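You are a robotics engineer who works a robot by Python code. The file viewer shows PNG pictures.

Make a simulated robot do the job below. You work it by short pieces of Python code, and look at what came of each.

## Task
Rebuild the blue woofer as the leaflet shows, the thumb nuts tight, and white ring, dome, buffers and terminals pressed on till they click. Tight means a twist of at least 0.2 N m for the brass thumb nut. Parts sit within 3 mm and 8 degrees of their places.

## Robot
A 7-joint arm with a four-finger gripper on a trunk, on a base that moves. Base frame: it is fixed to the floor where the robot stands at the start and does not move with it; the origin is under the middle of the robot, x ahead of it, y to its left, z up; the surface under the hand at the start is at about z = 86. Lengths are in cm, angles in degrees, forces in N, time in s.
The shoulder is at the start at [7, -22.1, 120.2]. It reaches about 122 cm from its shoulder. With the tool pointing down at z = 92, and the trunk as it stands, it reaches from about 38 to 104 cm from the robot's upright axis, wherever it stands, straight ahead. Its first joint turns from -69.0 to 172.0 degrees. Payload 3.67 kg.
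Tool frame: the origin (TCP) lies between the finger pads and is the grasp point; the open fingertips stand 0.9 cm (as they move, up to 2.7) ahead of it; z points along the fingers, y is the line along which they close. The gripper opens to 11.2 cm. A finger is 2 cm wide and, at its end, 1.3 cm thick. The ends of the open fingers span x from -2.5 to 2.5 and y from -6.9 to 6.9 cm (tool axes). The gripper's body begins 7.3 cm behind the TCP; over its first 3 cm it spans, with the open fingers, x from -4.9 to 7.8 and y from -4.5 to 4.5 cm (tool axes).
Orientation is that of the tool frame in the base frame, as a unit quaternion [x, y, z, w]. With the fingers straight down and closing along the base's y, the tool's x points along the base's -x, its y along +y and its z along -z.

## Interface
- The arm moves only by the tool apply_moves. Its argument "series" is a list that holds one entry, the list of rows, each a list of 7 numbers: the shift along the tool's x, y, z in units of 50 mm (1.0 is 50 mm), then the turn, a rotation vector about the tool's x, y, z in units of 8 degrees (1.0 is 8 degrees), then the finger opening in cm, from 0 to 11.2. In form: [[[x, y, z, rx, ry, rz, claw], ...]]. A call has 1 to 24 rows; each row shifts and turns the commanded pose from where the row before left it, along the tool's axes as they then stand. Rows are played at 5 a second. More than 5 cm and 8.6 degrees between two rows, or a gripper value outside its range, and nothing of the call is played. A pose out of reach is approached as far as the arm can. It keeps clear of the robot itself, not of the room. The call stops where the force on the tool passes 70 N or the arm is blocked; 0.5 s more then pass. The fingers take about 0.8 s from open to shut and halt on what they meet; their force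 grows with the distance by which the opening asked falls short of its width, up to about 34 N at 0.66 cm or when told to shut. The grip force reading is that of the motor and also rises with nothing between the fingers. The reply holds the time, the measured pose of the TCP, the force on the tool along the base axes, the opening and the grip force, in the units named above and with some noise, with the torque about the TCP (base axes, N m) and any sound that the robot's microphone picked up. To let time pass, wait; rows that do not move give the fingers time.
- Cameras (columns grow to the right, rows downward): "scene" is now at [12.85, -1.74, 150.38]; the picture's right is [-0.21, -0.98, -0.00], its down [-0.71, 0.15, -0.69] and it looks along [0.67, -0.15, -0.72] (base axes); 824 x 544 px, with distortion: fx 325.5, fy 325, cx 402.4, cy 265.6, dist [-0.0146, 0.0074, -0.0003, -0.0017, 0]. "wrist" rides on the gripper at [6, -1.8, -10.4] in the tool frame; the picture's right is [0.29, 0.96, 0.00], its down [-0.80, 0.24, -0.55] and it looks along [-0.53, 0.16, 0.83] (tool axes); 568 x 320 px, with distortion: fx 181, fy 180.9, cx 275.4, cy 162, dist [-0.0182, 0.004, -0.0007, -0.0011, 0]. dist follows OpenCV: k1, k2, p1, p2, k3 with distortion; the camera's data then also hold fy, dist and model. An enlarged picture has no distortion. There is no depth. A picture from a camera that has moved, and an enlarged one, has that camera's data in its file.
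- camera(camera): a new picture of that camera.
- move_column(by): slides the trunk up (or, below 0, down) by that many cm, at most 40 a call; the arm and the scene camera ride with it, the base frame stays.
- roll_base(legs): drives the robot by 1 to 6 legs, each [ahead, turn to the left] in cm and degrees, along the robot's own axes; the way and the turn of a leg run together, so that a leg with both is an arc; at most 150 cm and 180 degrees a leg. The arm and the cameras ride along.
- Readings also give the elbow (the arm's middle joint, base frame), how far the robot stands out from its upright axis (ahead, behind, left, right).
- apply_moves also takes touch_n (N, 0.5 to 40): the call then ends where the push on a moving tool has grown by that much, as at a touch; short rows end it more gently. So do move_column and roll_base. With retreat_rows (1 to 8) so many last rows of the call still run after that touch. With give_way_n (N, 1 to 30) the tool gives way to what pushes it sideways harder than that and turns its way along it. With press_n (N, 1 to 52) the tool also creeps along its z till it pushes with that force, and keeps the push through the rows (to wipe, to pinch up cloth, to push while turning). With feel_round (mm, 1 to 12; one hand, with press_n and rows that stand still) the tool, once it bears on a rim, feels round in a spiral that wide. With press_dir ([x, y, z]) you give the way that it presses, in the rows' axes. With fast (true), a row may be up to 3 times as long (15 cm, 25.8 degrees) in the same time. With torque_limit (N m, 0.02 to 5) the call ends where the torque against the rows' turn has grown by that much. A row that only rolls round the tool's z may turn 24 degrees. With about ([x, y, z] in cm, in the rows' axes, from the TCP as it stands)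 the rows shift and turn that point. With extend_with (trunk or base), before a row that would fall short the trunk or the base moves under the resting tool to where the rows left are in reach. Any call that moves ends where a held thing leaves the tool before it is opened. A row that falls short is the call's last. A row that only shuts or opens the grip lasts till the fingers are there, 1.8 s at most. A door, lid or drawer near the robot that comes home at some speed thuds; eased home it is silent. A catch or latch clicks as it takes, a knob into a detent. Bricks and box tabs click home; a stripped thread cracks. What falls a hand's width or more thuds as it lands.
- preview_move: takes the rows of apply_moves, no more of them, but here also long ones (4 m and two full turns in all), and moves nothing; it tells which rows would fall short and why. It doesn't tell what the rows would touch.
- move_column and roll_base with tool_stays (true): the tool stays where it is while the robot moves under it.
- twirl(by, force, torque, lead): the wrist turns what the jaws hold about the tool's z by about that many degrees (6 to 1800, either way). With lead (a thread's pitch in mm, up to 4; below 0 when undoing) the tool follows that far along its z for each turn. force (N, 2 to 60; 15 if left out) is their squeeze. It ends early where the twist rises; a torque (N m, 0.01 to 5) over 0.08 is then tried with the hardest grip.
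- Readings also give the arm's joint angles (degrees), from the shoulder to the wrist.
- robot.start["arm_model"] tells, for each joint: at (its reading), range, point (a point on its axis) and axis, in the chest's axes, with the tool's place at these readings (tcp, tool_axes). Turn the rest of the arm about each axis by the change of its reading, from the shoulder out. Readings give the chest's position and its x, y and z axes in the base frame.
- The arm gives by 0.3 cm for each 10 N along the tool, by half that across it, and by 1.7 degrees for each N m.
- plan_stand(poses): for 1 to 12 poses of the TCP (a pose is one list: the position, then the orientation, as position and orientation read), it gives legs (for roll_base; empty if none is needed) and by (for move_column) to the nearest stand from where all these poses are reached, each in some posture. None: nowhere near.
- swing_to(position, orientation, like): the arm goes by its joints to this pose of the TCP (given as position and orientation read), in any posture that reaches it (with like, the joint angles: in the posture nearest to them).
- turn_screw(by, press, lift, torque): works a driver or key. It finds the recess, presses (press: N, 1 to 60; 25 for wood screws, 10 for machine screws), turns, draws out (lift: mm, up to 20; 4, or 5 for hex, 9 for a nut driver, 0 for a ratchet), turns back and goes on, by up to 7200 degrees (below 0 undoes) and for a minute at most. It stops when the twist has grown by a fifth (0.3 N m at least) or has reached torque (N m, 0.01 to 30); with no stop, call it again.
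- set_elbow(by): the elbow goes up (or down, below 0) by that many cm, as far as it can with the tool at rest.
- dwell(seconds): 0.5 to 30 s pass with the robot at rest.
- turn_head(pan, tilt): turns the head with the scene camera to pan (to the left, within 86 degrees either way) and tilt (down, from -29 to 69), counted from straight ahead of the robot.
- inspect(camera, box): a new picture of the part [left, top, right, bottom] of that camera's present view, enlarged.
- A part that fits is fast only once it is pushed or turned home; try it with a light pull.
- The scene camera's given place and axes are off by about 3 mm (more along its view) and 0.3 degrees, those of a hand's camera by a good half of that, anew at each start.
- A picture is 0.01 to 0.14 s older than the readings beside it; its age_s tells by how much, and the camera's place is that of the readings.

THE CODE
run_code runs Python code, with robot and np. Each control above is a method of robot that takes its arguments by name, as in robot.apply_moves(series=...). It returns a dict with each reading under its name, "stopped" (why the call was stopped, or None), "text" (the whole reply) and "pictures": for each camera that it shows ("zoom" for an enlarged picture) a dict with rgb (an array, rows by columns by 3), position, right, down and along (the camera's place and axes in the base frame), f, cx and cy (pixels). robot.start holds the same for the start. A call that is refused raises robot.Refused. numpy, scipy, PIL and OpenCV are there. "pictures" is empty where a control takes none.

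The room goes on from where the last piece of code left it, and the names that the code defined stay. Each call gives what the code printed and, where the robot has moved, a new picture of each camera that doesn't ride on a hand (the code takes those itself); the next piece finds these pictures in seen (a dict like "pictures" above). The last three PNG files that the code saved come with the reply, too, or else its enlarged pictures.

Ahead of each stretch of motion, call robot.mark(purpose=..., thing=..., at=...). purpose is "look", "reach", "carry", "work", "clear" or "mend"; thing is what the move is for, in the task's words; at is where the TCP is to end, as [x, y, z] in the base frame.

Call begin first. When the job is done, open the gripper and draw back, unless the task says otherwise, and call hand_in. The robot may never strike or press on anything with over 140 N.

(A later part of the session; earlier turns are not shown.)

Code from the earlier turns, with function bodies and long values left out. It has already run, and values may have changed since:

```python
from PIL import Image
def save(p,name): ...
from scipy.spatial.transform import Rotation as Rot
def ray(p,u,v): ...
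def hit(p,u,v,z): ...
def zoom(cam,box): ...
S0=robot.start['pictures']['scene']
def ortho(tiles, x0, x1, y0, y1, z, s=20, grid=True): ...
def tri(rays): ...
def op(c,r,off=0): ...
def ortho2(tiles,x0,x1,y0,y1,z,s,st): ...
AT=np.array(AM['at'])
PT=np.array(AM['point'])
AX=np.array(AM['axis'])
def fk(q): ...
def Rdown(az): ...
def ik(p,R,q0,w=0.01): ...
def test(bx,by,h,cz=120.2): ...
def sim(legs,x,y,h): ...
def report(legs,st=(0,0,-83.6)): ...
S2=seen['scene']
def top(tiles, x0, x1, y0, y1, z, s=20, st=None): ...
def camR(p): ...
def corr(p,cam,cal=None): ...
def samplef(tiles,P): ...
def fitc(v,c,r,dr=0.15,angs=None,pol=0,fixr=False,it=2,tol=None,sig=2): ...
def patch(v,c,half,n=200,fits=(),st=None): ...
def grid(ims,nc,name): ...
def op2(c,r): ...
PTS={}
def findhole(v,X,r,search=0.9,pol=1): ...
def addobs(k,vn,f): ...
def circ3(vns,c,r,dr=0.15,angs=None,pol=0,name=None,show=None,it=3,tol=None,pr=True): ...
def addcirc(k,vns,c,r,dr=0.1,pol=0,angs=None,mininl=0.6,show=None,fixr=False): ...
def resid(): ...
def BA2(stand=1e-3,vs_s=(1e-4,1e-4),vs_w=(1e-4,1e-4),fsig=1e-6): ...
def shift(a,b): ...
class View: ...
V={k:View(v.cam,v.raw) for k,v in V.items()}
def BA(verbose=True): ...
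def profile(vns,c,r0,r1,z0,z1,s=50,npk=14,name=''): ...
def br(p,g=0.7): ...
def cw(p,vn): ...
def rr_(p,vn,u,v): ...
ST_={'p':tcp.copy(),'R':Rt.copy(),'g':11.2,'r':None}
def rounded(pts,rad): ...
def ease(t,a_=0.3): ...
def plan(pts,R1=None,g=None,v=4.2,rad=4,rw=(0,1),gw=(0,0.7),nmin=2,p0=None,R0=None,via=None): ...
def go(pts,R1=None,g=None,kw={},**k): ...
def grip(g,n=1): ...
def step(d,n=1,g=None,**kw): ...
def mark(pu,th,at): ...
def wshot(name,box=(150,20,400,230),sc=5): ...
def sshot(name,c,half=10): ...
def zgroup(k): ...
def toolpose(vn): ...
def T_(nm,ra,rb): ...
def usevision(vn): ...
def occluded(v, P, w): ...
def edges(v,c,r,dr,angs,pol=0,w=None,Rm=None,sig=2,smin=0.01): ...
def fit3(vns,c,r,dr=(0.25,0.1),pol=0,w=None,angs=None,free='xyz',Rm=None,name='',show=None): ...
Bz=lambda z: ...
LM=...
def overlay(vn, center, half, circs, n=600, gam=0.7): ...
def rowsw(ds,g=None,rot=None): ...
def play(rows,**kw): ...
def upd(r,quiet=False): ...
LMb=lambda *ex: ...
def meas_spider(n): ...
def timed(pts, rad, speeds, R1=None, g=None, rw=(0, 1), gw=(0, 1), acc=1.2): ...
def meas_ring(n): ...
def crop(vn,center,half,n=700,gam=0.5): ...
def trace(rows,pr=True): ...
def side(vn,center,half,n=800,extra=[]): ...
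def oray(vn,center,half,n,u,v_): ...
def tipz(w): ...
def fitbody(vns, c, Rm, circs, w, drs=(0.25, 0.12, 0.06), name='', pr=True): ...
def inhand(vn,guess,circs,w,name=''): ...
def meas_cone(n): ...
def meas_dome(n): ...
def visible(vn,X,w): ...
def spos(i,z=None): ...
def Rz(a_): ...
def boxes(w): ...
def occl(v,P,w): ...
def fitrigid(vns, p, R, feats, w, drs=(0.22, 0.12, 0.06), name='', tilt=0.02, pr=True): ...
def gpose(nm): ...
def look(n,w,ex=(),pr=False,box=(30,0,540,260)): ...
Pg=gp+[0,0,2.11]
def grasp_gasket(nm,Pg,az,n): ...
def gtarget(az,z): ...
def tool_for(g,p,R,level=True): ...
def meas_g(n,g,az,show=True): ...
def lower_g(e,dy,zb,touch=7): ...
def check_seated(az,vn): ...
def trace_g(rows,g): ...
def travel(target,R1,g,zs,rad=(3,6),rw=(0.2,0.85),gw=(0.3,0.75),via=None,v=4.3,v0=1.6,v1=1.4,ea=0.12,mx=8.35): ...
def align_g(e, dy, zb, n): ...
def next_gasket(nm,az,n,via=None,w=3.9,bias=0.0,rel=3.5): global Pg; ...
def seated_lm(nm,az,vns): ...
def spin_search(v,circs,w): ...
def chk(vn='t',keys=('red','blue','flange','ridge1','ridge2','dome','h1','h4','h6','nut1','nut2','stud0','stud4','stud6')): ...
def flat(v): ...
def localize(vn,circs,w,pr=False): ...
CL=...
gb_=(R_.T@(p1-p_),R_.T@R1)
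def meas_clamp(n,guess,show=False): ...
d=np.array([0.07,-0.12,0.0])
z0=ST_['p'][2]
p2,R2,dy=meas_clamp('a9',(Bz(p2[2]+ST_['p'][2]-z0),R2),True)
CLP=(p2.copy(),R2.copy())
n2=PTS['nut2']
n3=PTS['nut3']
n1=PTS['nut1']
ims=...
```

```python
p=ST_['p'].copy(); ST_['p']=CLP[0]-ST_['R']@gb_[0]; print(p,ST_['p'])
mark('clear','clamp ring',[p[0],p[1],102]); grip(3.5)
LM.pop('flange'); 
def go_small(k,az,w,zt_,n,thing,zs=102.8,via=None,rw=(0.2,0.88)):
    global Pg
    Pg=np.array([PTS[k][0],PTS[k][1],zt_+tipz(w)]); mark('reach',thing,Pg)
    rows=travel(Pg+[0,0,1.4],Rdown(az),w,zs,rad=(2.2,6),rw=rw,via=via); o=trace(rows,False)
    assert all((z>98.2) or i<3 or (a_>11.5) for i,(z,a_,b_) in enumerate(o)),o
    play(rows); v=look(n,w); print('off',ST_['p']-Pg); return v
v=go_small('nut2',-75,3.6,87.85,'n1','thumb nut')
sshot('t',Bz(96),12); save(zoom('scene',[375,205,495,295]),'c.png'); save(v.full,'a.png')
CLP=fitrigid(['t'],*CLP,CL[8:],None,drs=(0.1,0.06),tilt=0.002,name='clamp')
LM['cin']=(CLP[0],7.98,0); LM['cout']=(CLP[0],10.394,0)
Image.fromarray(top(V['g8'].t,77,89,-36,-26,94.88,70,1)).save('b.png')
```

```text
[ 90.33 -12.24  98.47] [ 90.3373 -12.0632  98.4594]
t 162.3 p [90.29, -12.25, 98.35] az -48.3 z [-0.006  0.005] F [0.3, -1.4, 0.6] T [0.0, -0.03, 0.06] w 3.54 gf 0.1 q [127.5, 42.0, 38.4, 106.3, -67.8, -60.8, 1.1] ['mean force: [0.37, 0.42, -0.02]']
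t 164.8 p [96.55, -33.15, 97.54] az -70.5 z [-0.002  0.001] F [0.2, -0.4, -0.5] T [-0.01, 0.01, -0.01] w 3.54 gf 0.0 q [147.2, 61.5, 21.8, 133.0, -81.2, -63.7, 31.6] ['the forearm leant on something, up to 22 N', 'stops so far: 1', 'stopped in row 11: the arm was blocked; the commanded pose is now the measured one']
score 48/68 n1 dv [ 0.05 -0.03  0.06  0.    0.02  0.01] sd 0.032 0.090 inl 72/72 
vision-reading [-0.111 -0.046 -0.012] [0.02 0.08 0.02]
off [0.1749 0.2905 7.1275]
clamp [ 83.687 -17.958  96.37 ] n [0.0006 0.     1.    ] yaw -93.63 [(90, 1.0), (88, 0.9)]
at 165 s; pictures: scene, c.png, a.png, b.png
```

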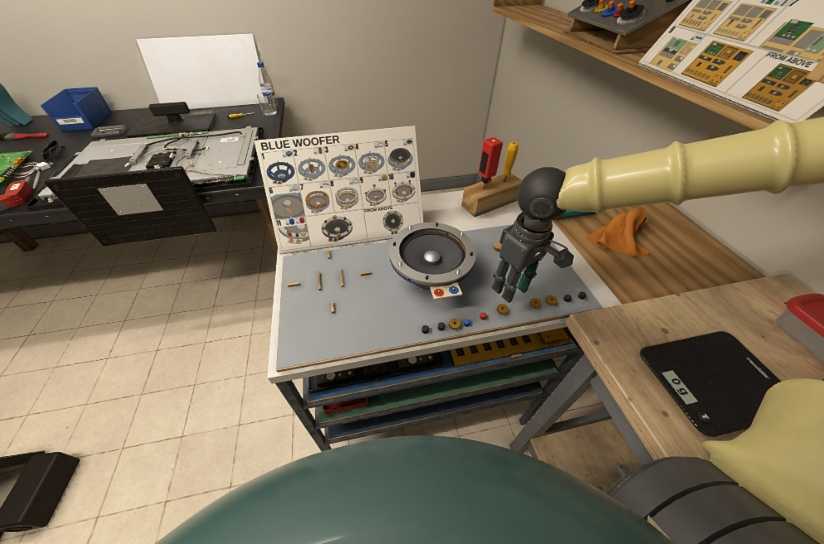

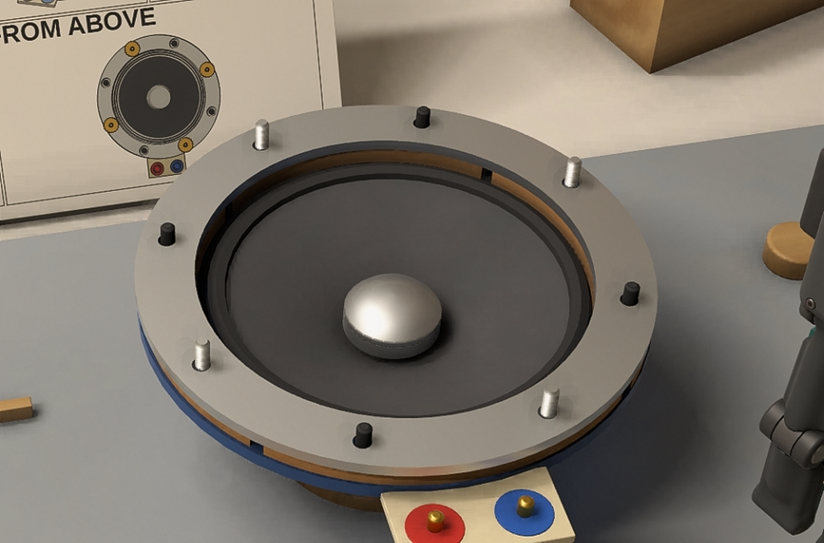

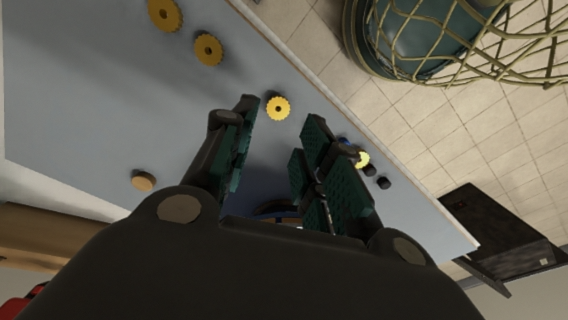

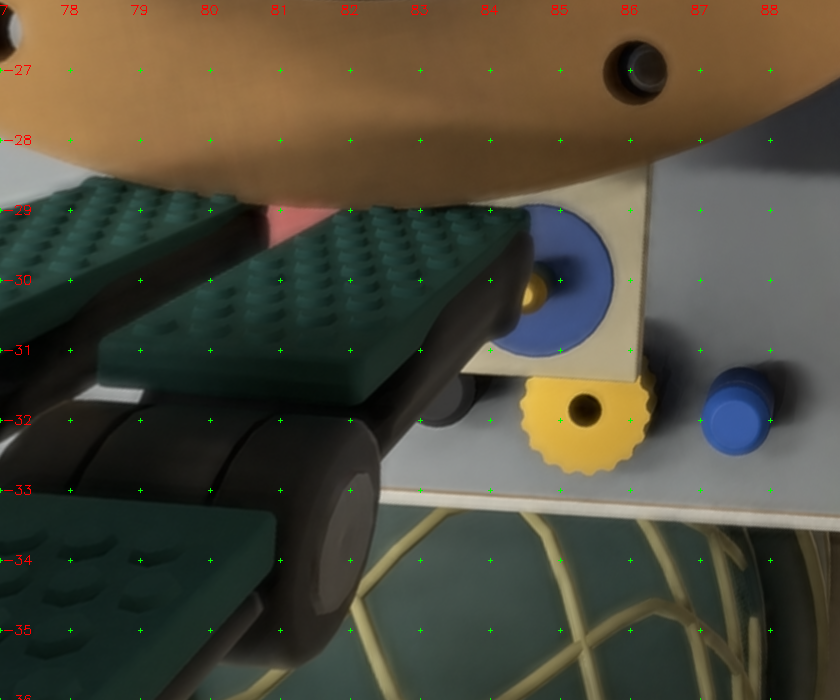

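```python
r=ST_['r']; print(r['text'])
now=seen['scene']
save(zoom('scene',[480,0,824,227]),'a.png')
Image.fromarray(np.asarray(S2['rgb'])[0:227,480:824].astype(np.uint8)).resize((824,543),Image.BICUBIC).save('b.png')
# wall shelf from two stands
print('shelf corner', tri([(S0['position'],ray(S0,415,33)),(S2['position'],ray(S2,797,129))]))
for z in (125,130,135,140,145): print(z,hit(S0,415,33,z).round(1),hit(S2,797,129,z).round(1),hit(S2,492,5,z).round(1),hit(S0,200,41,z).round(1))
```

```text
t: 164.8
position: [96.55, -33.15, 97.54]
orientation: [0.817, -0.577, -0.001, 0.0]
wrist_force: [0.2, -0.4, -0.5]
torque: [-0.01, 0.01, -0.01]
grip_width: 3.54
grasp_force: 0.0
joint angles: [147.2, 61.5, 21.8, 133.0, -81.2, -63.7, 31.6]
elbow: [127.82, -63.26, 140.44]
joints allow a turn about the tool's z of: [260.0, -200.0]
the forearm leant on something, up to 22 N
trunk travel left (down, up): [-65.2, 18.8]
robot x, y, heading: [59.34, -83.41, 86.8]
stands out: [58.6, 28.0, 30.0, 77.0]
chest position: [59.61, -83.45, 120.28]
chest axes: [[0.0556, 0.9985, 0.0], [-0.9985, 0.0556, 0.0005], [0.0005, 0.0, 1.0]]
head pan, tilt: [-12.3, 46.5]
stops so far: 1
stopped in row 11: the arm was blocked; the commanded pose is now the measured one
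shelf corner (array([144.1824, -34.8899, 125.1938]), array([0.497, 0.497]))
125 [142.6 -34.6 125. ] [146.5 -33.8 125. ] [153.6 102.6 125. ] [146.2  34.7 125. ]
130 [117.1 -28.1 130. ] [129.9 -41.1 130. ] [135.6  68.4 130. ] [119.9  27.5 130. ]
135 [ 91.5 -21.6 135. ] [113.2 -48.4 135. ] [117.5  34.3 135. ] [ 93.7  20.3 135. ]
140 [ 65.9 -15.2 140. ] [ 96.6 -55.6 140. ] [ 99.5   0.2 140. ] [ 67.4  13.2 140. ]
145 [ 40.4  -8.7 145. ] [ 79.9 -62.9 145. ] [ 81.4 -33.9 145. ] [ 41.1   6.  145. ]
at 165 s; pictures: a.png, b.png
```

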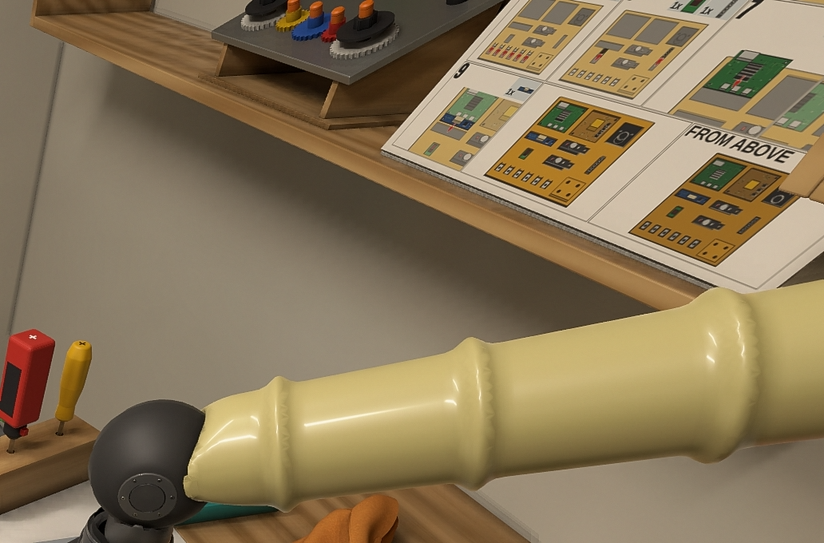

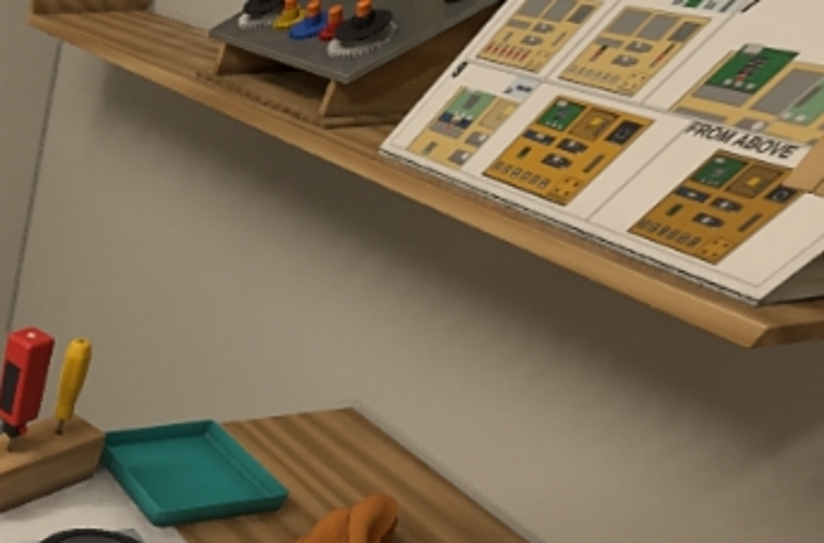

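```python
CH=np.array([59.6,-83.41,120.2]); RB=Rz(86.8)
def arm_pts(q):
    R=np.eye(3); t=np.zeros(3); out=[]
    for i in range(7):
        out.append(R@PT[i]+t); Ri=Rot.from_rotvec(AX[i]/np.linalg.norm(AX[i])*np.radians(q[i]-AT[i])).as_matrix(); t=t+R@(PT[i]-Ri@PT[i]); R=R@Ri
    return CH+np.array(out)@RB.T
for q in ([127.5,42.0,38.4,106.3,-67.8,-60.8,1.1],[147.2,61.5,21.8,133.0,-81.2,-63.7,31.6],[145.6,36.1,-12.4,112.2,-43.9,-30.9,-22.9]): print(arm_pts(q)[[1,3,5]].round(1).tolist())
for z in (134,136,138,140,142): print(z,hit(S2,806,78,z).round(1))
mark('mend','see what the forearm touched',ST_['p'])
r=robot.turn_head(pan=-62,tilt=18); upd(r)
```

```text
[[82.1, -77.7, 120.2], [117.0, -46.0, 142.4], [90.4, -12.3, 120.5]]
[[82.1, -77.7, 120.2], [128.0, -63.3, 140.2], [96.6, -33.3, 119.6]]
[[82.1, -77.7, 120.2], [114.8, -53.0, 152.5], [115.5, -26.1, 112.6]]
134 [137.3 -33.9 134. ]
136 [128.1 -38.4 136. ]
138 [118.9 -42.9 138. ]
140 [109.7 -47.4 140. ]
142 [100.5 -51.9 142. ]
t 166.4 p [96.56, -33.12, 97.57] az -70.5 z [-0.002  0.001] F [0.6, -0.1, 0.1] T [0.02, 0.0, 0.01] w 3.54 gf 0.0 q [147.2, 61.5, 21.8, 133.0, -81.2, -63.7, 31.5] ['stops so far: 1']
at 166 s; pictures: scene
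```

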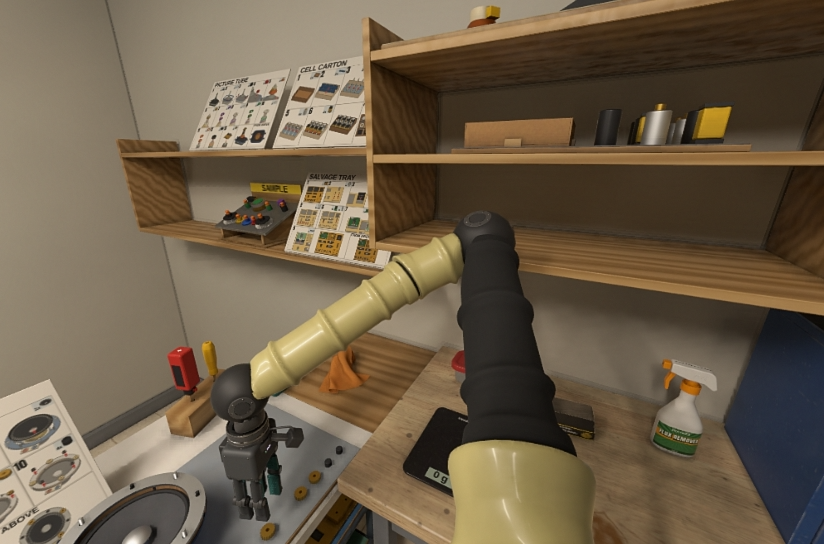

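```python
import inspect as _i
q=np.array(ST_['r']['joint angles']); ap=arm_pts(q); print(ap.round(1))
print([ (j.get('range')) for j in robot.start['arm_model']['joints']] if 'joints' in robot.start['arm_model'] else robot.start['arm_model'])
S=ap[1]; W=ap[5]; E=ap[3]; u=(W-S)/np.linalg.norm(W-S)
for a in range(-80,81,10):
    e=S+Rot.from_rotvec(u*np.radians(a)).apply(E-S); print(a,e.round(1))
```

```text
[[ 73.6 -77.2 120.2]
 [ 82.1 -77.7 120.2]
 [ 96.  -74.4 126.5]
 [128.  -63.3 140.2]
 [119.3 -51.6 134. ]
 [ 96.6 -33.3 119.6]
 [ 96.5 -33.2 114.1]]
{'at': [166.57, 2.32, 20.29, 118.26, -8.86, -50.17, 25.0], 'range': [[-66.0, 170.0], [-23.0, 147.0], [-147.0, 147.0], [2.0, 144.0], [-164.0, 164.0], [-115.0, 115.0], [-172.0, 172.0]], 'point': [[6.98, -13.59, 0.01], [6.98, -22.12, 0.01], [10.6, -22.75, 15.18], [22.4, -22.94, 49.81], [35.43, -17.49, 42.75], [58.16, -6.91, 21.86], [58.17, -6.92, 16.36]], 'axis': [[0.0, -1.0, 0.0002], [0.9727, -0.0001, -0.2322], [0.232, -0.0402, 0.9719], [-0.3285, 0.9372, 0.1172], [0.6965, 0.3242, -0.6401], [0.4229, -0.9062, 0.0012], [0.001, -0.0009, -1.0]], 'slides': [False, False, False, False, False, False, False], 'tcp': [58.18, -6.93, -0.29], 'tool_axes': [[-1.0, -0.0003, -0.001], [-0.0003, 1.0, -0.0009], [0.001, -0.0009, -1.0]]}
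-80 [ 78.2 -46.7 162. ]
-70 [ 85.3 -49.  163.7]
-60 [ 92.7 -51.4 164. ]
-50 [ 99.9 -53.8 163. ]
-40 [106.9 -56.1 160.7]
-30 [113.4 -58.3 157.1]
-20 [119.2 -60.2 152.4]
-10 [124.1 -61.9 146.7]
0 [128.  -63.3 140.2]
10 [130.8 -64.3 133.1]
20 [132.3 -64.9 125.6]
30 [132.6 -65.1 117.9]
40 [131.6 -64.9 110.3]
50 [129.4 -64.2 102.9]
60 [126.  -63.2  96.1]
70 [121.5 -61.9  90. ]
80 [116.1 -60.2  84.8]
at 166 s; pictures: none, as the robot has not moved
```

```python
mark('mend','elbow clear of the shelf',ST_['p'])
r=robot.set_elbow(by=22); upd(r); print(r['elbow'])
```

```text
t 168.9 p [96.45, -33.14, 97.58] az -70.5 z [-0.002  0.001] F [0.0, -0.1, 0.7] T [0.01, -0.04, -0.01] w 3.54 gf 0.1 q [154.5, 22.0, -5.6, 133.0, -44.5, -24.6, 4.0] ['stops so far: 1']
[103.11, -54.91, 162.15]
at 169 s; pictures: scene
```

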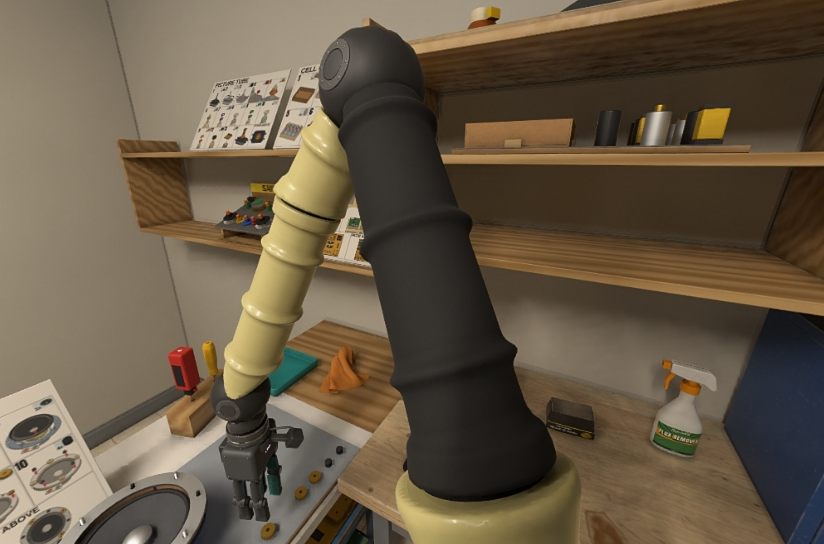

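```python
mark('look','brass thumb nut',ST_['p'])
r=robot.turn_head(pan=-12.3,tilt=46.5); upd(r); print(r['text'])
v=look('n2a',3.54); print(ST_['p'], Pg)
print({k:v_ for k,v_ in LM.items() if k in('nut2','buf1','stud0','red','tblue')})
```

```text
t 170.4 p [96.46, -33.18, 97.46] az -70.5 z [-0.002  0.001] F [-0.7, 0.1, -1.6] T [-0.03, 0.02, 0.0] w 3.54 gf 0.2 q [154.5, 22.1, -5.6, 133.0, -44.7, -24.7, 4.1] ['stops so far: 1']
t: 170.4
position: [96.46, -33.18, 97.46]
orientation: [0.817, -0.577, -0.001, 0.0]
wrist_force: [-0.7, 0.1, -1.6]
torque: [-0.03, 0.02, 0.0]
grip_width: 3.54
grasp_force: 0.2
joint angles: [154.5, 22.1, -5.6, 133.0, -44.7, -24.7, 4.1]
elbow: [103.11, -54.91, 162.15]
trunk travel left (down, up): [-65.2, 18.8]
robot x, y, heading: [59.34, -83.41, 86.8]
stands out: [59.0, 28.0, 30.0, 50.2]
chest position: [59.43, -83.47, 120.3]
chest axes: [[0.0556, 0.9985, -0.0002], [-0.9985, 0.0556, 0.0005], [0.0005, 0.0001, 1.0]]
head pan, tilt: [-12.4, 46.5]
stops so far: 1
score 48/67 n2a dv [ 0.03 -0.04  0.06  0.01  0.    0.  ] sd 0.031 0.091 inl 72/72 
vision-reading [-0.015  0.02   0.089] [0.03 0.08 0.03]
[ 96.4452 -33.1604  97.5486] [ 96.264  -33.4865  90.4008]
{'red': (array([ 81.2797, -29.7571,  94.9317]), 1.097, 0), 'nut2': (array([ 96.264 , -33.4865,  88.6091]), 0.328, 1), 'stud0': (array([ 86.7385, -26.6864,  97.61  ]), 0.2, 0), 'buf1': (array([ 77.2331, -33.7086,  88.6119]), np.float64(0.5700718520846298), -1), 'tblue': (array([ 86.8734, -34.595 ,  88.5967]), np.float64(0.4783417483676107), -1)}
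at 170 s; pictures: scene, 1687_zoom.png, 1688_zoom.png, 1689_zoom.png
```

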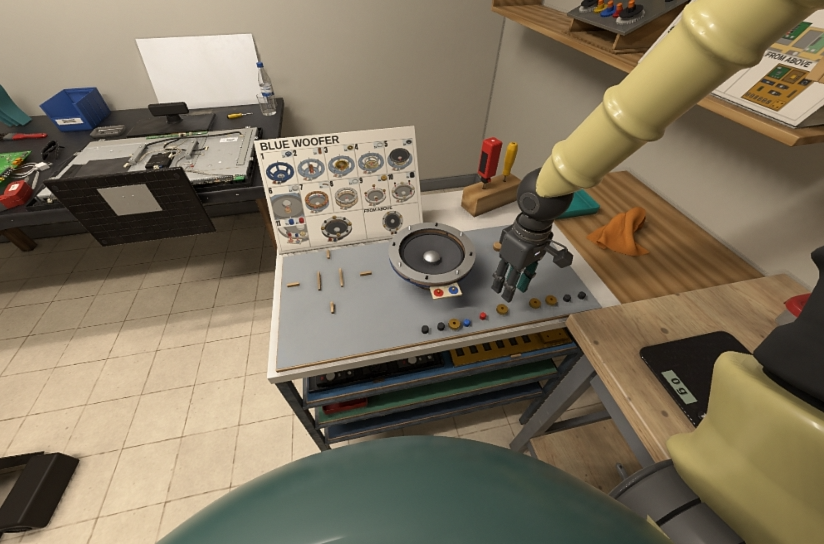

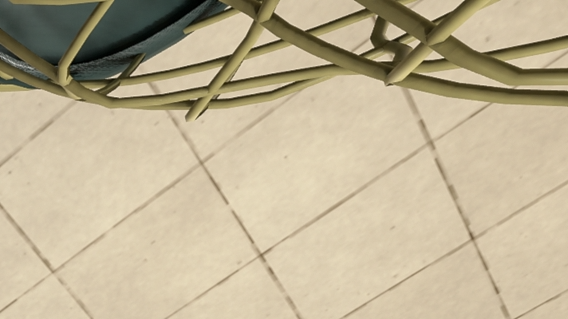

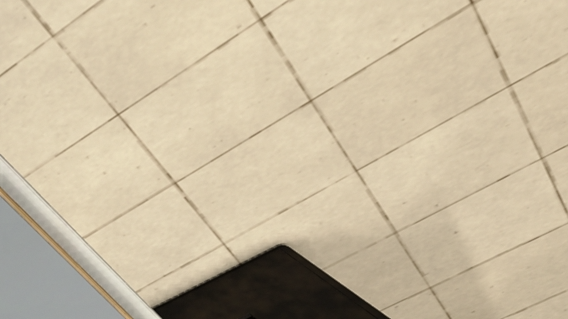

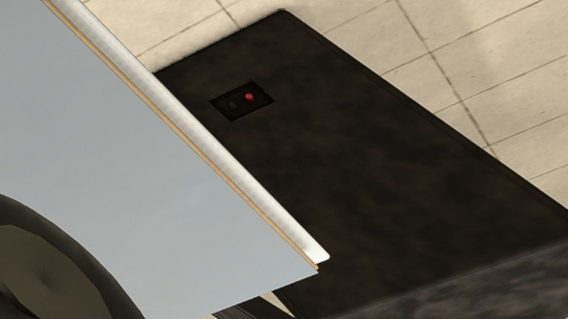

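```python
save(zoom('scene',[330,172,422,212]),'l9.png'); save(zoom('scene',[272,205,412,252]),'l11.png')
im=overlay('n2a',np.array(PTS['nut2'])-[0,0,0.5],2.5,[(PTS['nut2'],0.328),(PTS['nut2'],1.3)],600)
from PIL import Image
Image.fromarray(im).save('n2.png')
```

```text
at 170 s; pictures: l9.png, l11.png, n2.png
```

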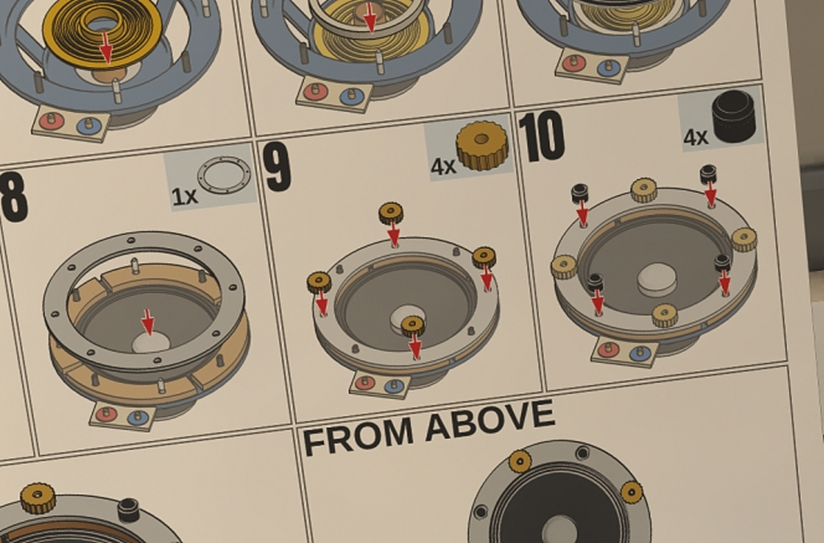

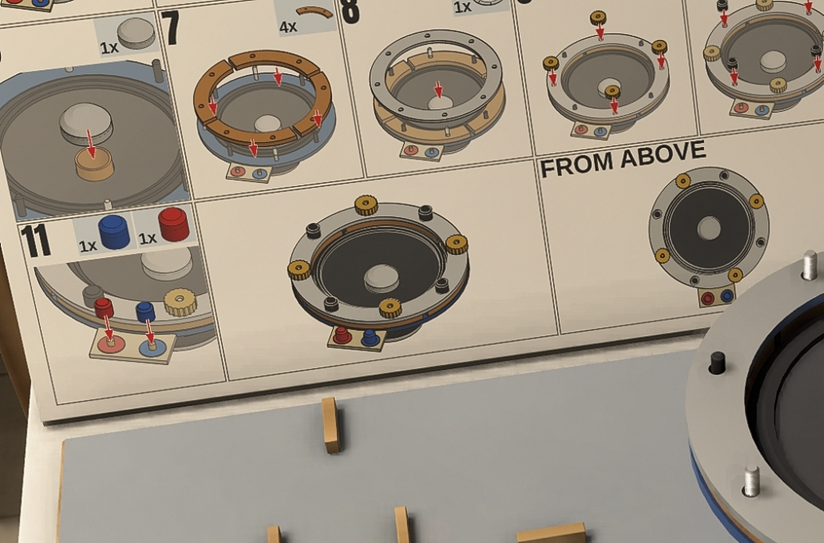

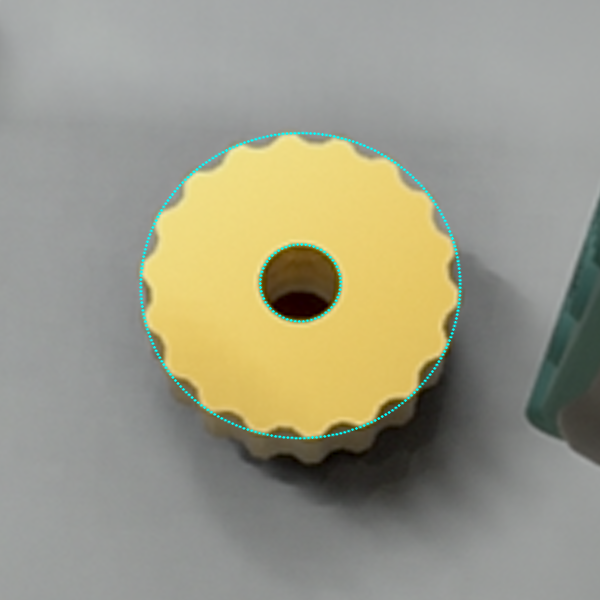

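```python
mark('reach','brass thumb nut',Pg)
play(timed([[Pg[0],Pg[1],Pg[2]+3],Pg],[3],[(0,2.0),(-2.5,1.4),(-0.01,0.6)],Rdown(-70.5)))
print(ST_['r']['elbow'])
v=look('n2b',3.54); print(ST_['p']-Pg)
```

```text
t 172.1 p [96.41, -33.48, 90.44] az -70.5 z [-0.002  0.001] F [0.1, 0.2, -0.4] T [-0.01, -0.01, 0.01] w 3.54 gf 0.0 q [144.8, 18.0, -7.4, 132.5, -46.8, -13.8, 6.5] ['stops so far: 1']
[100.3, -47.46, 158.46]
score 36/48 n2b dv [-0.02  0.05  0.04 -0.01 -0.03  0.09] sd 0.022 0.092 inl 60/60 
vision-reading [ 0.082  0.036 -0.033] [0.03 0.06 0.02]
[ 0.1256  0.0384 -0.0216]
at 172 s; pictures: scene, 1712_zoom.png, 1713_zoom.png, 1714_zoom.png
```

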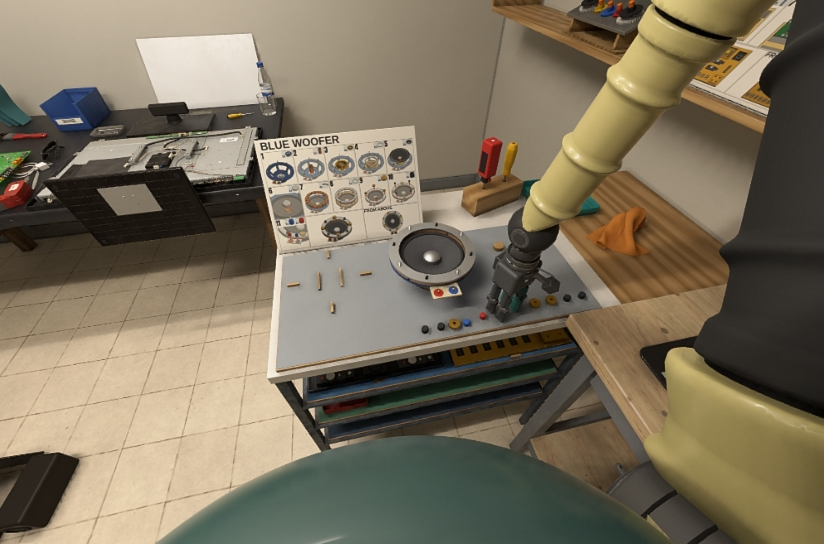

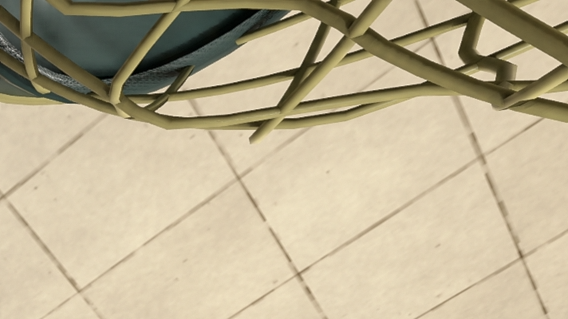

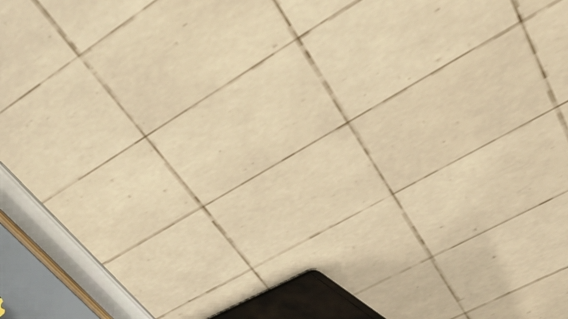

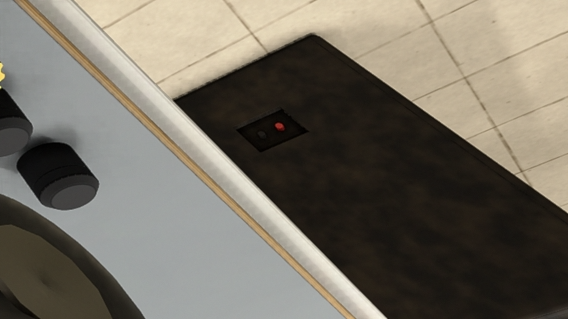

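```python
r=grip(1.85); w=r['grip_width']
LM.pop('nut2')
v=look('n2c',w)
p_,R_=toolpose('n2c'); c0=np.array([p_[0],p_[1],88.61])
sh=[]; c,rr,_=fit3(['n2c'],c0,0.328,(0.2,0.06),1,None,None,'xy',name='bore',show=sh)
c2,rr2,_=fit3(['n2c'],c,0.328,(0.06,),1,None,None,'xyz',name='bore z')
print('in tool',R_.T@(c-p_))
Image.fromarray(overlay('n2c',c,2.5,[(c,0.328),(c,1.3)],700)).save('n2.png'); save(v.full,'w.png')
```

```text
t 173.0 p [96.36, -33.41, 90.35] az -70.5 z [ 0.006 -0.002] F [0.3, 0.6, 0.4] T [-0.01, -0.02, 0.0] w 2.27 gf 16.1 q [144.7, 17.5, -7.3, 132.4, -46.6, -13.9, 6.8] ['mean force: [0.14, -0.03, 0.01]', 'stops so far: 1']
score 15/24 n2c dv [-0.03  0.09  0.02 -0.   -0.03  0.03] sd 0.033 0.099 inl 34/34 
vision-reading [-0.035  0.055  0.093] [-0.09 -0.22  0.01]
bore [ 96.328 -33.317  88.61 ] r 0.328  n [90] inl 1.00
bore z [ 96.369 -33.375  88.752] r 0.328  n [90] inl 1.00
in tool [-0.0725  0.0021  1.8528]
at 173 s; pictures: scene, n2.png, w.png
```

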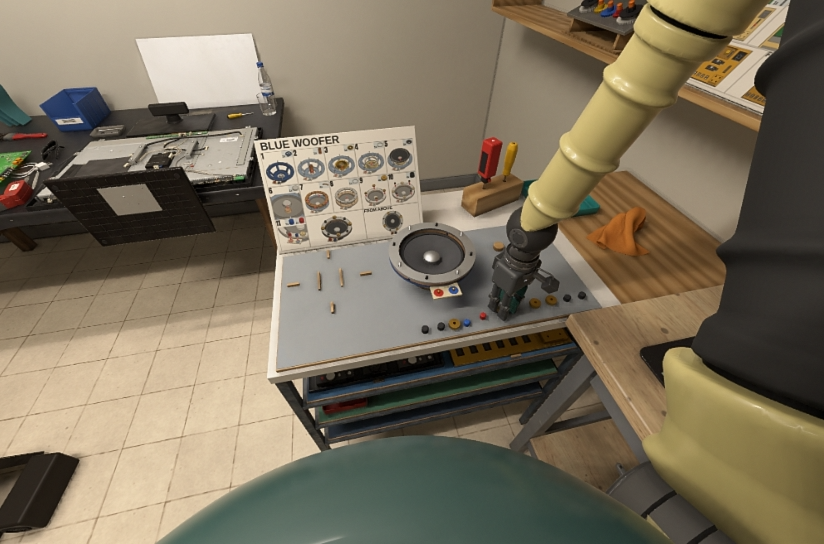

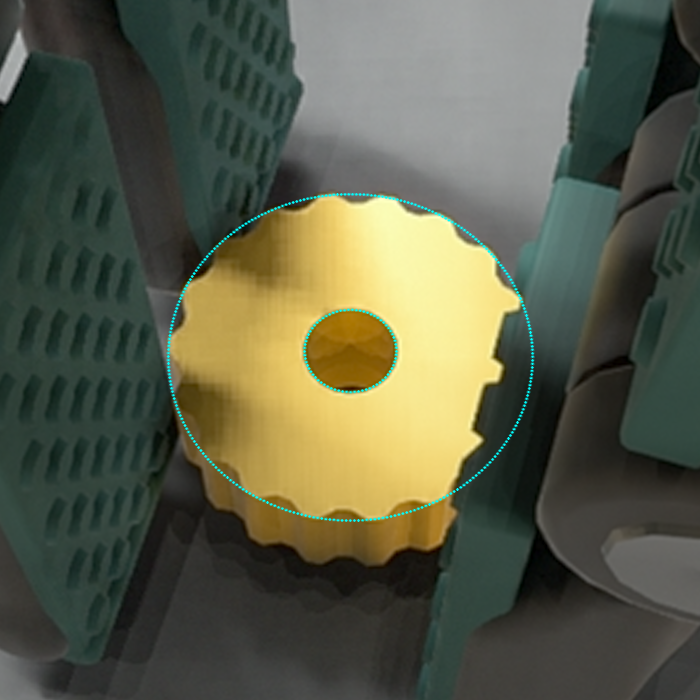

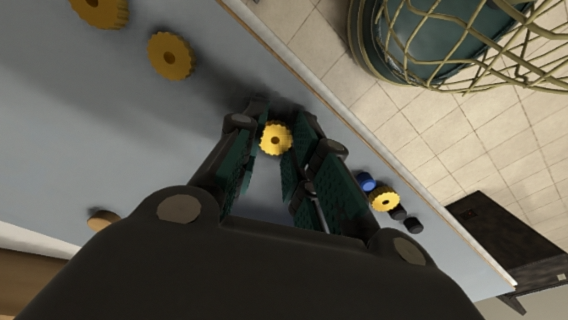

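```python
HN=np.array([-0.035,0.0,3.1])   # nut's bottom centre in the tool frame
def over(i,R,h,H=None):
    H=HN if H is None else H
    return np.r_[LM[('stud%d' if i%2==0 else 'pin%d')%i][0]]+[0,0,h]-R@H
print([LM['stud%d'%i][0]-spos(i) for i in (0,2,4,6)])
full=seen['scene']; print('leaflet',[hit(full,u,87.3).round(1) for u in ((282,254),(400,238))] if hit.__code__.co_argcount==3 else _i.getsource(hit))
R1=Rdown(-75); Pt=over(0,R1,0.55); mark('carry','brass thumb nut',Pt-[0,0,0.8])
rows=travel(Pt,R1,None,103.0,rad=(4,1.7)); trace(rows)
```

```text
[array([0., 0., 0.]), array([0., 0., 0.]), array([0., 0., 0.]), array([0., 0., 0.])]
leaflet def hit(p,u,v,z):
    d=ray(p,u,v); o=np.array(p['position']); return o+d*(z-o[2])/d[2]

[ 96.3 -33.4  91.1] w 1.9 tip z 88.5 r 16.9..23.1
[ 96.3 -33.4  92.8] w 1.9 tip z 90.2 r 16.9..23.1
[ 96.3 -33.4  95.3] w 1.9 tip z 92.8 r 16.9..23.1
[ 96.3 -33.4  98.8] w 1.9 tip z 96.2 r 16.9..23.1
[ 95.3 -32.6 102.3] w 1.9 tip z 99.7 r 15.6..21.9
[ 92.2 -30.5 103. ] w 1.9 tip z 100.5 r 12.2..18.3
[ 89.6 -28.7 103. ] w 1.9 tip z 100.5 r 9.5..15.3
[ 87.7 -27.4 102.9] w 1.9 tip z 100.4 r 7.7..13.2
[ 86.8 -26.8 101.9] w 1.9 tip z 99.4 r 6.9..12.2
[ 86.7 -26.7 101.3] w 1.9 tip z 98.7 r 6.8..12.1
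at 173 s; pictures: none, as the robot has not moved
```

```python
print('leaflet',[hit(full,*u,87.3).round(1) for u in ((282,254),(400,238))])
play(rows); print(ST_['r']['elbow'])
v=look('n2d',2.27,ex=('stud0',))
def inhand(vn,z=1.8,r=0.328,pol=1):
    p_,R_=toolpose(vn); c,_,_=fit3([vn],p_+R_@[0,0,z],r,(0.2,0.06),pol,None,None,'xy',name='in hand'); print(' tool',(R_.T@(c-p_)).round(3)); return c
c=inhand('n2d'); print('nut bottom - stud top',ST_['p']+ST_['R']@HN-spos(0))
Image.fromarray(overlay('n2d',c,4,[(c,0.328),(c,1.3),(spos(0,96.41),0.4),(Bz(96.41),10.39),(Bz(96.41),7.98)],700)).save('n2.png')
s=sshot('sn2d',spos(0)); Image.fromarray(overlay('sn2d',spos(0),4,[(c,1.3),(spos(0),0.2),(spos(0,96.41),0.3)],700)).save('s.png')
```

```text
leaflet [array([47.1,  0.4, 87.3]), array([80.4, -2. , 87.3])]
t 175.5 p [86.88, -26.63, 101.29] az -74.7 z [-0.002  0.001] F [-0.2, 0.4, -0.1] T [-0.02, 0.02, 0.0] w 2.27 gf 15.9 q [152.4, 15.3, 6.5, 126.9, -33.9, -30.5, 10.5] ['stops so far: 1']
[96.71, -51.8, 163.32]
score 100/174 n2d dv [-0.13  0.    0.12 -0.12  0.07 -0.03] sd 0.012 0.036 inl 176/181 
vision-reading [0.078 0.098 0.017] [0.06 0.23 0.08]
in hand [ 86.85  -26.54   99.486] r 0.328  n [90] inl 0.96
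 tool [-0.053 -0.006  1.8  ]
nut bottom - stud top [0.1039 0.1292 0.576 ]
at 175 s; pictures: scene, n2.png, s.png
```

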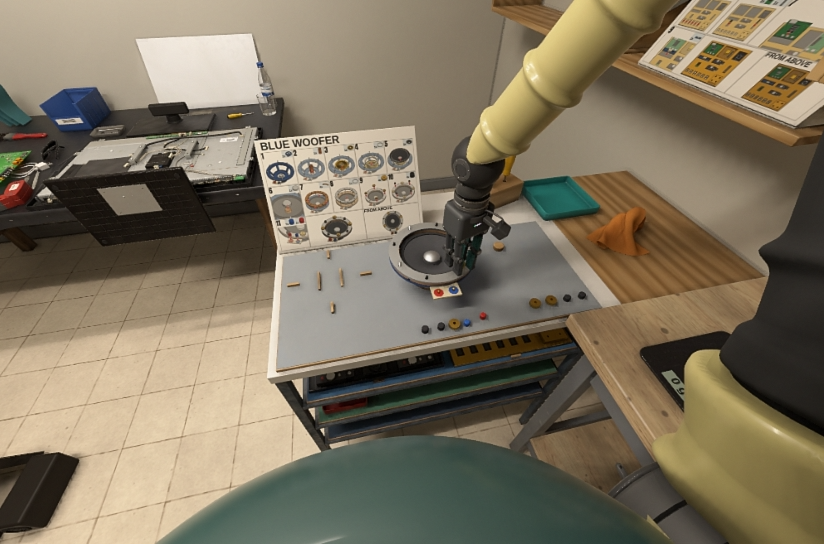

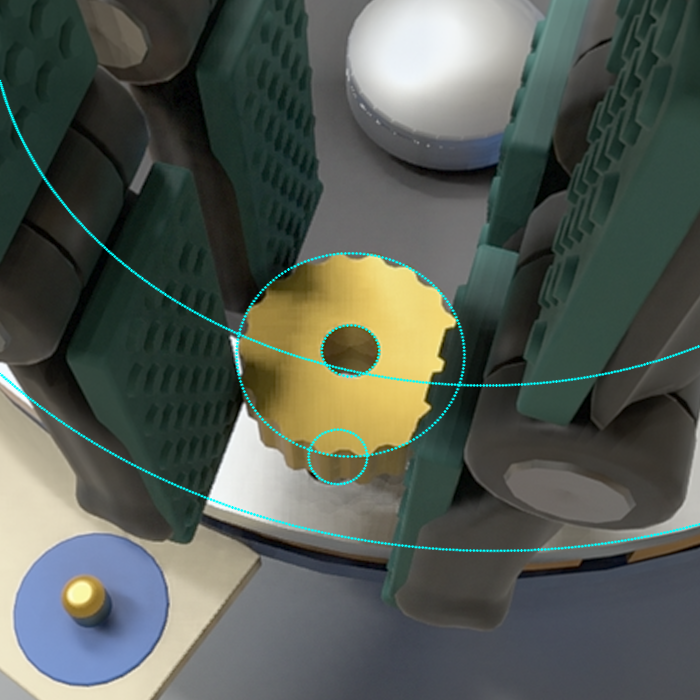

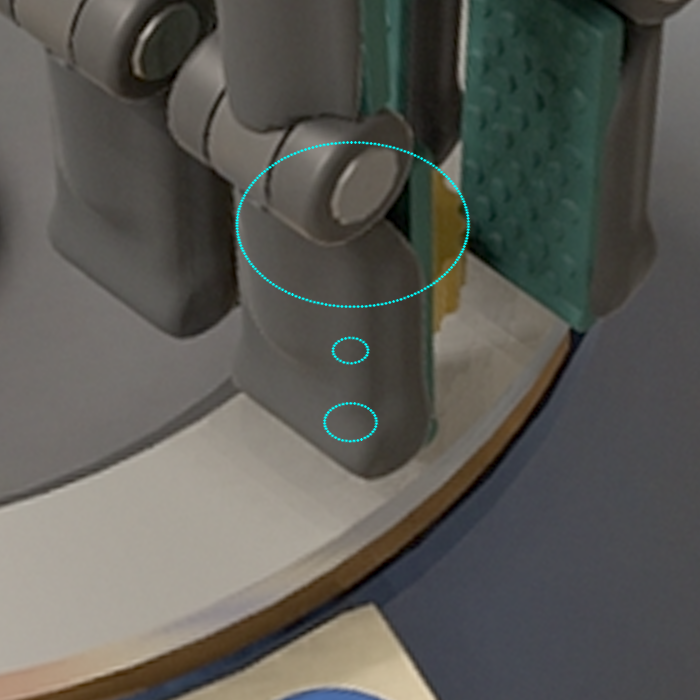

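```python
HN=np.array([-0.045,-0.003,3.1])
def err(i): return ST_['p']+ST_['R']@HN-spos(i)
e=err(0); d=np.array([-0.85*e[0],-0.85*e[1],-0.36])
play(rowsw([d*0.6,d*0.4]))
v=look('n2e',2.27,ex=('stud0',)); print('err',err(0))
```

```text
t 176.2 p [86.7, -26.78, 100.81] az -75.3 z [-0.004  0.001] F [-0.1, -0.1, 0.2] T [0.04, -0.02, 0.02] w 2.27 gf 16.2 q [152.0, 15.0, 6.3, 127.2, -33.8, -29.8, 10.9] ['stops so far: 1']
score 93/166 n2e dv [-0.03 -0.   -0.18 -0.03  0.04  0.11] sd 0.012 0.037 inl 172/174 
vision-reading [ 0.055 -0.043 -0.083] [-0.06  0.05 -0.36]
err [ 0.0457 -0.0457  0.0977]
at 176 s; pictures: scene, 1783_zoom.png, 1784_zoom.png, 1785_zoom.png
```

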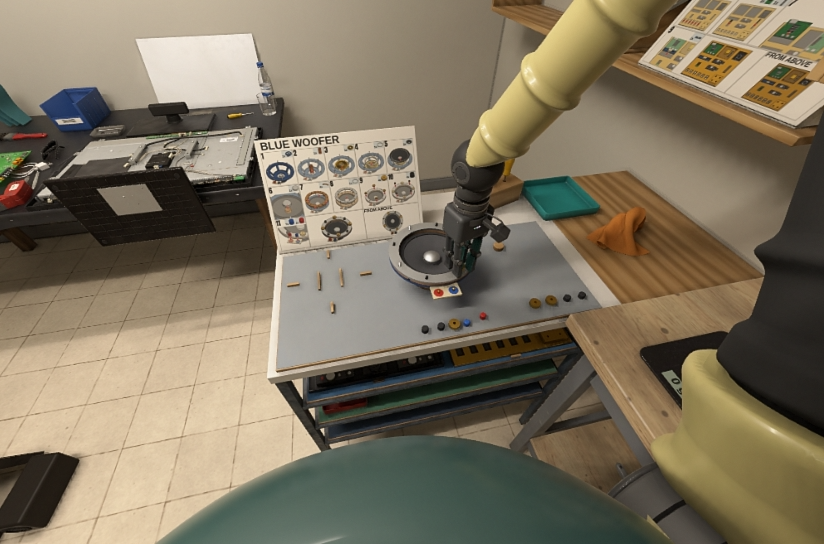

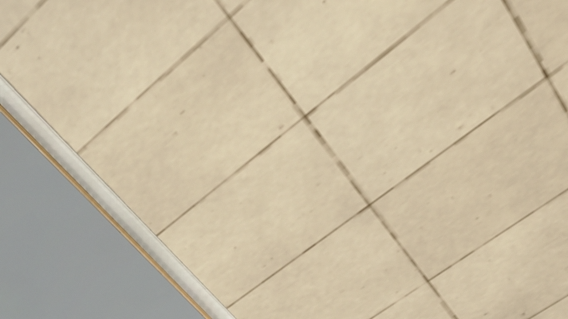

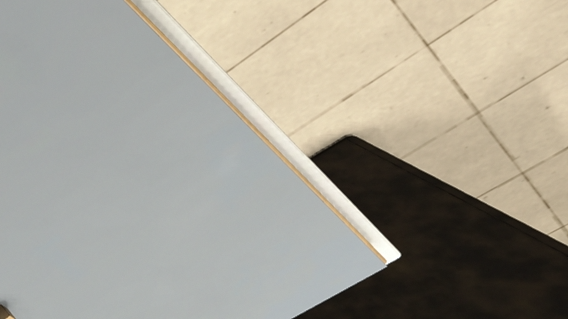

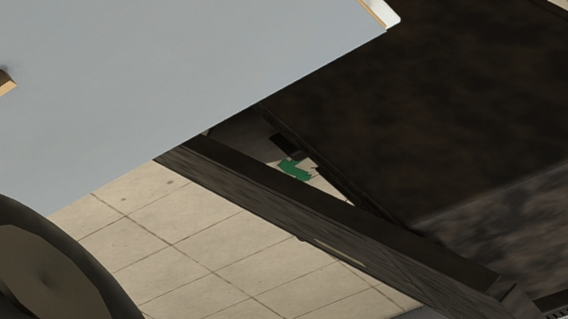

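```python
e=err(0); d0=np.array([-0.7*e[0],-0.7*e[1],-0.12])
r=play(rowsw([d0]+[[0,0,-0.12]]*11),touch_n=4)
v=look('n2f',2.27,ex=('stud0',)); print('err',err(0)); c=inhand('n2f')
Image.fromarray(overlay('n2f',c,3,[(c,0.328),(c,1.3),(spos(0),0.2)],700)).save('n2.png')
```

```text
t 177.7 p [86.71, -26.8, 100.62] az -75.3 z [-0.003  0.002] F [1.2, 2.0, 0.7] T [0.04, -0.05, 0.02] w 2.27 gf 15.4 q [151.8, 14.7, 6.2, 127.4, -33.9, -29.2, 11.0] ['stops so far: 1', "stopped in row 5: the force on the tool changed by as much as was asked; the commanded pose now lies on the row's line, as far along as the tool got"]
score 97/164 n2f dv [ 0.05 -0.07 -0.07 -0.04  0.03  0.06] sd 0.012 0.037 inl 163/172 
vision-reading [ 0.034 -0.02  -0.053] [ 0.    0.07 -0.05]
err [-0.0165 -0.082  -0.1428]
in hand [ 86.731 -26.767  98.767] r 0.328  n [90] inl 1.00
 tool [-0.049 -0.007  1.8  ]
at 178 s; pictures: scene, n2.png
```

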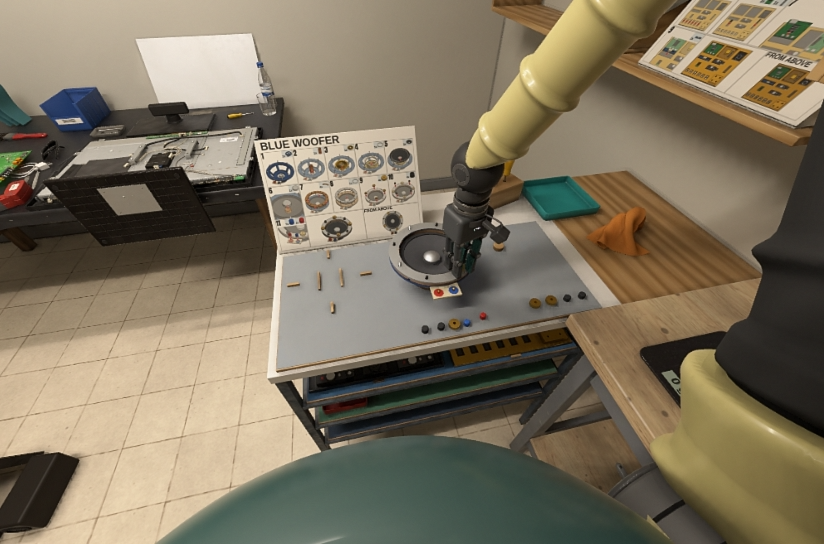

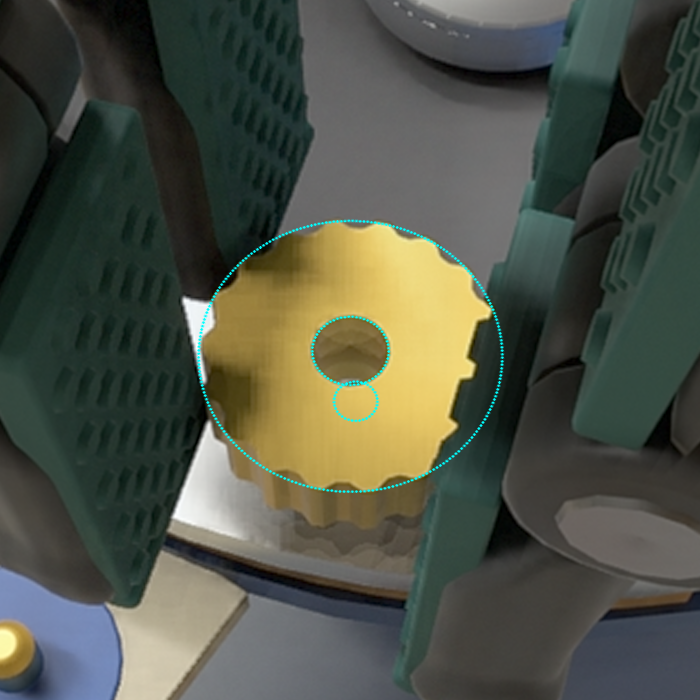

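```python
r=play(rowsw([[0.02,0.06,-0.06]]+[[0,0,-0.1]]*10),touch_n=5)
v=look('n2g',2.27,ex=('stud0',)); print('err',err(0)); c=inhand('n2g')
Image.fromarray(overlay('n2g',c,3,[(c,0.328),(c,1.3),(spos(0),0.2)],700)).save('n2.png')
```

```text
t 179.2 p [86.69, -26.81, 100.6] az -75.3 z [-0.001  0.006] F [0.0, 2.2, -0.2] T [0.06, -0.03, -0.03] w 2.27 gf 16.0 q [151.9, 14.5, 6.2, 127.5, -33.8, -29.0, 11.1] ['stops so far: 1', "stopped in row 5: the force on the tool changed by as much as was asked; the commanded pose now lies on the row's line, as far along as the tool got"]
score 92/167 n2g dv [-0.07  0.02  0.03 -0.05  0.13  0.22] sd 0.013 0.039 inl 168/173 
vision-reading [ 0.059  0.002 -0.082] [-0.14  0.22 -0.07]
err [-0.0118 -0.0671 -0.1921]
in hand [ 86.735 -26.753  98.718] r 0.328  n [90] inl 1.00
 tool [-0.049 -0.007  1.8  ]
at 179 s; pictures: scene, n2.png
```

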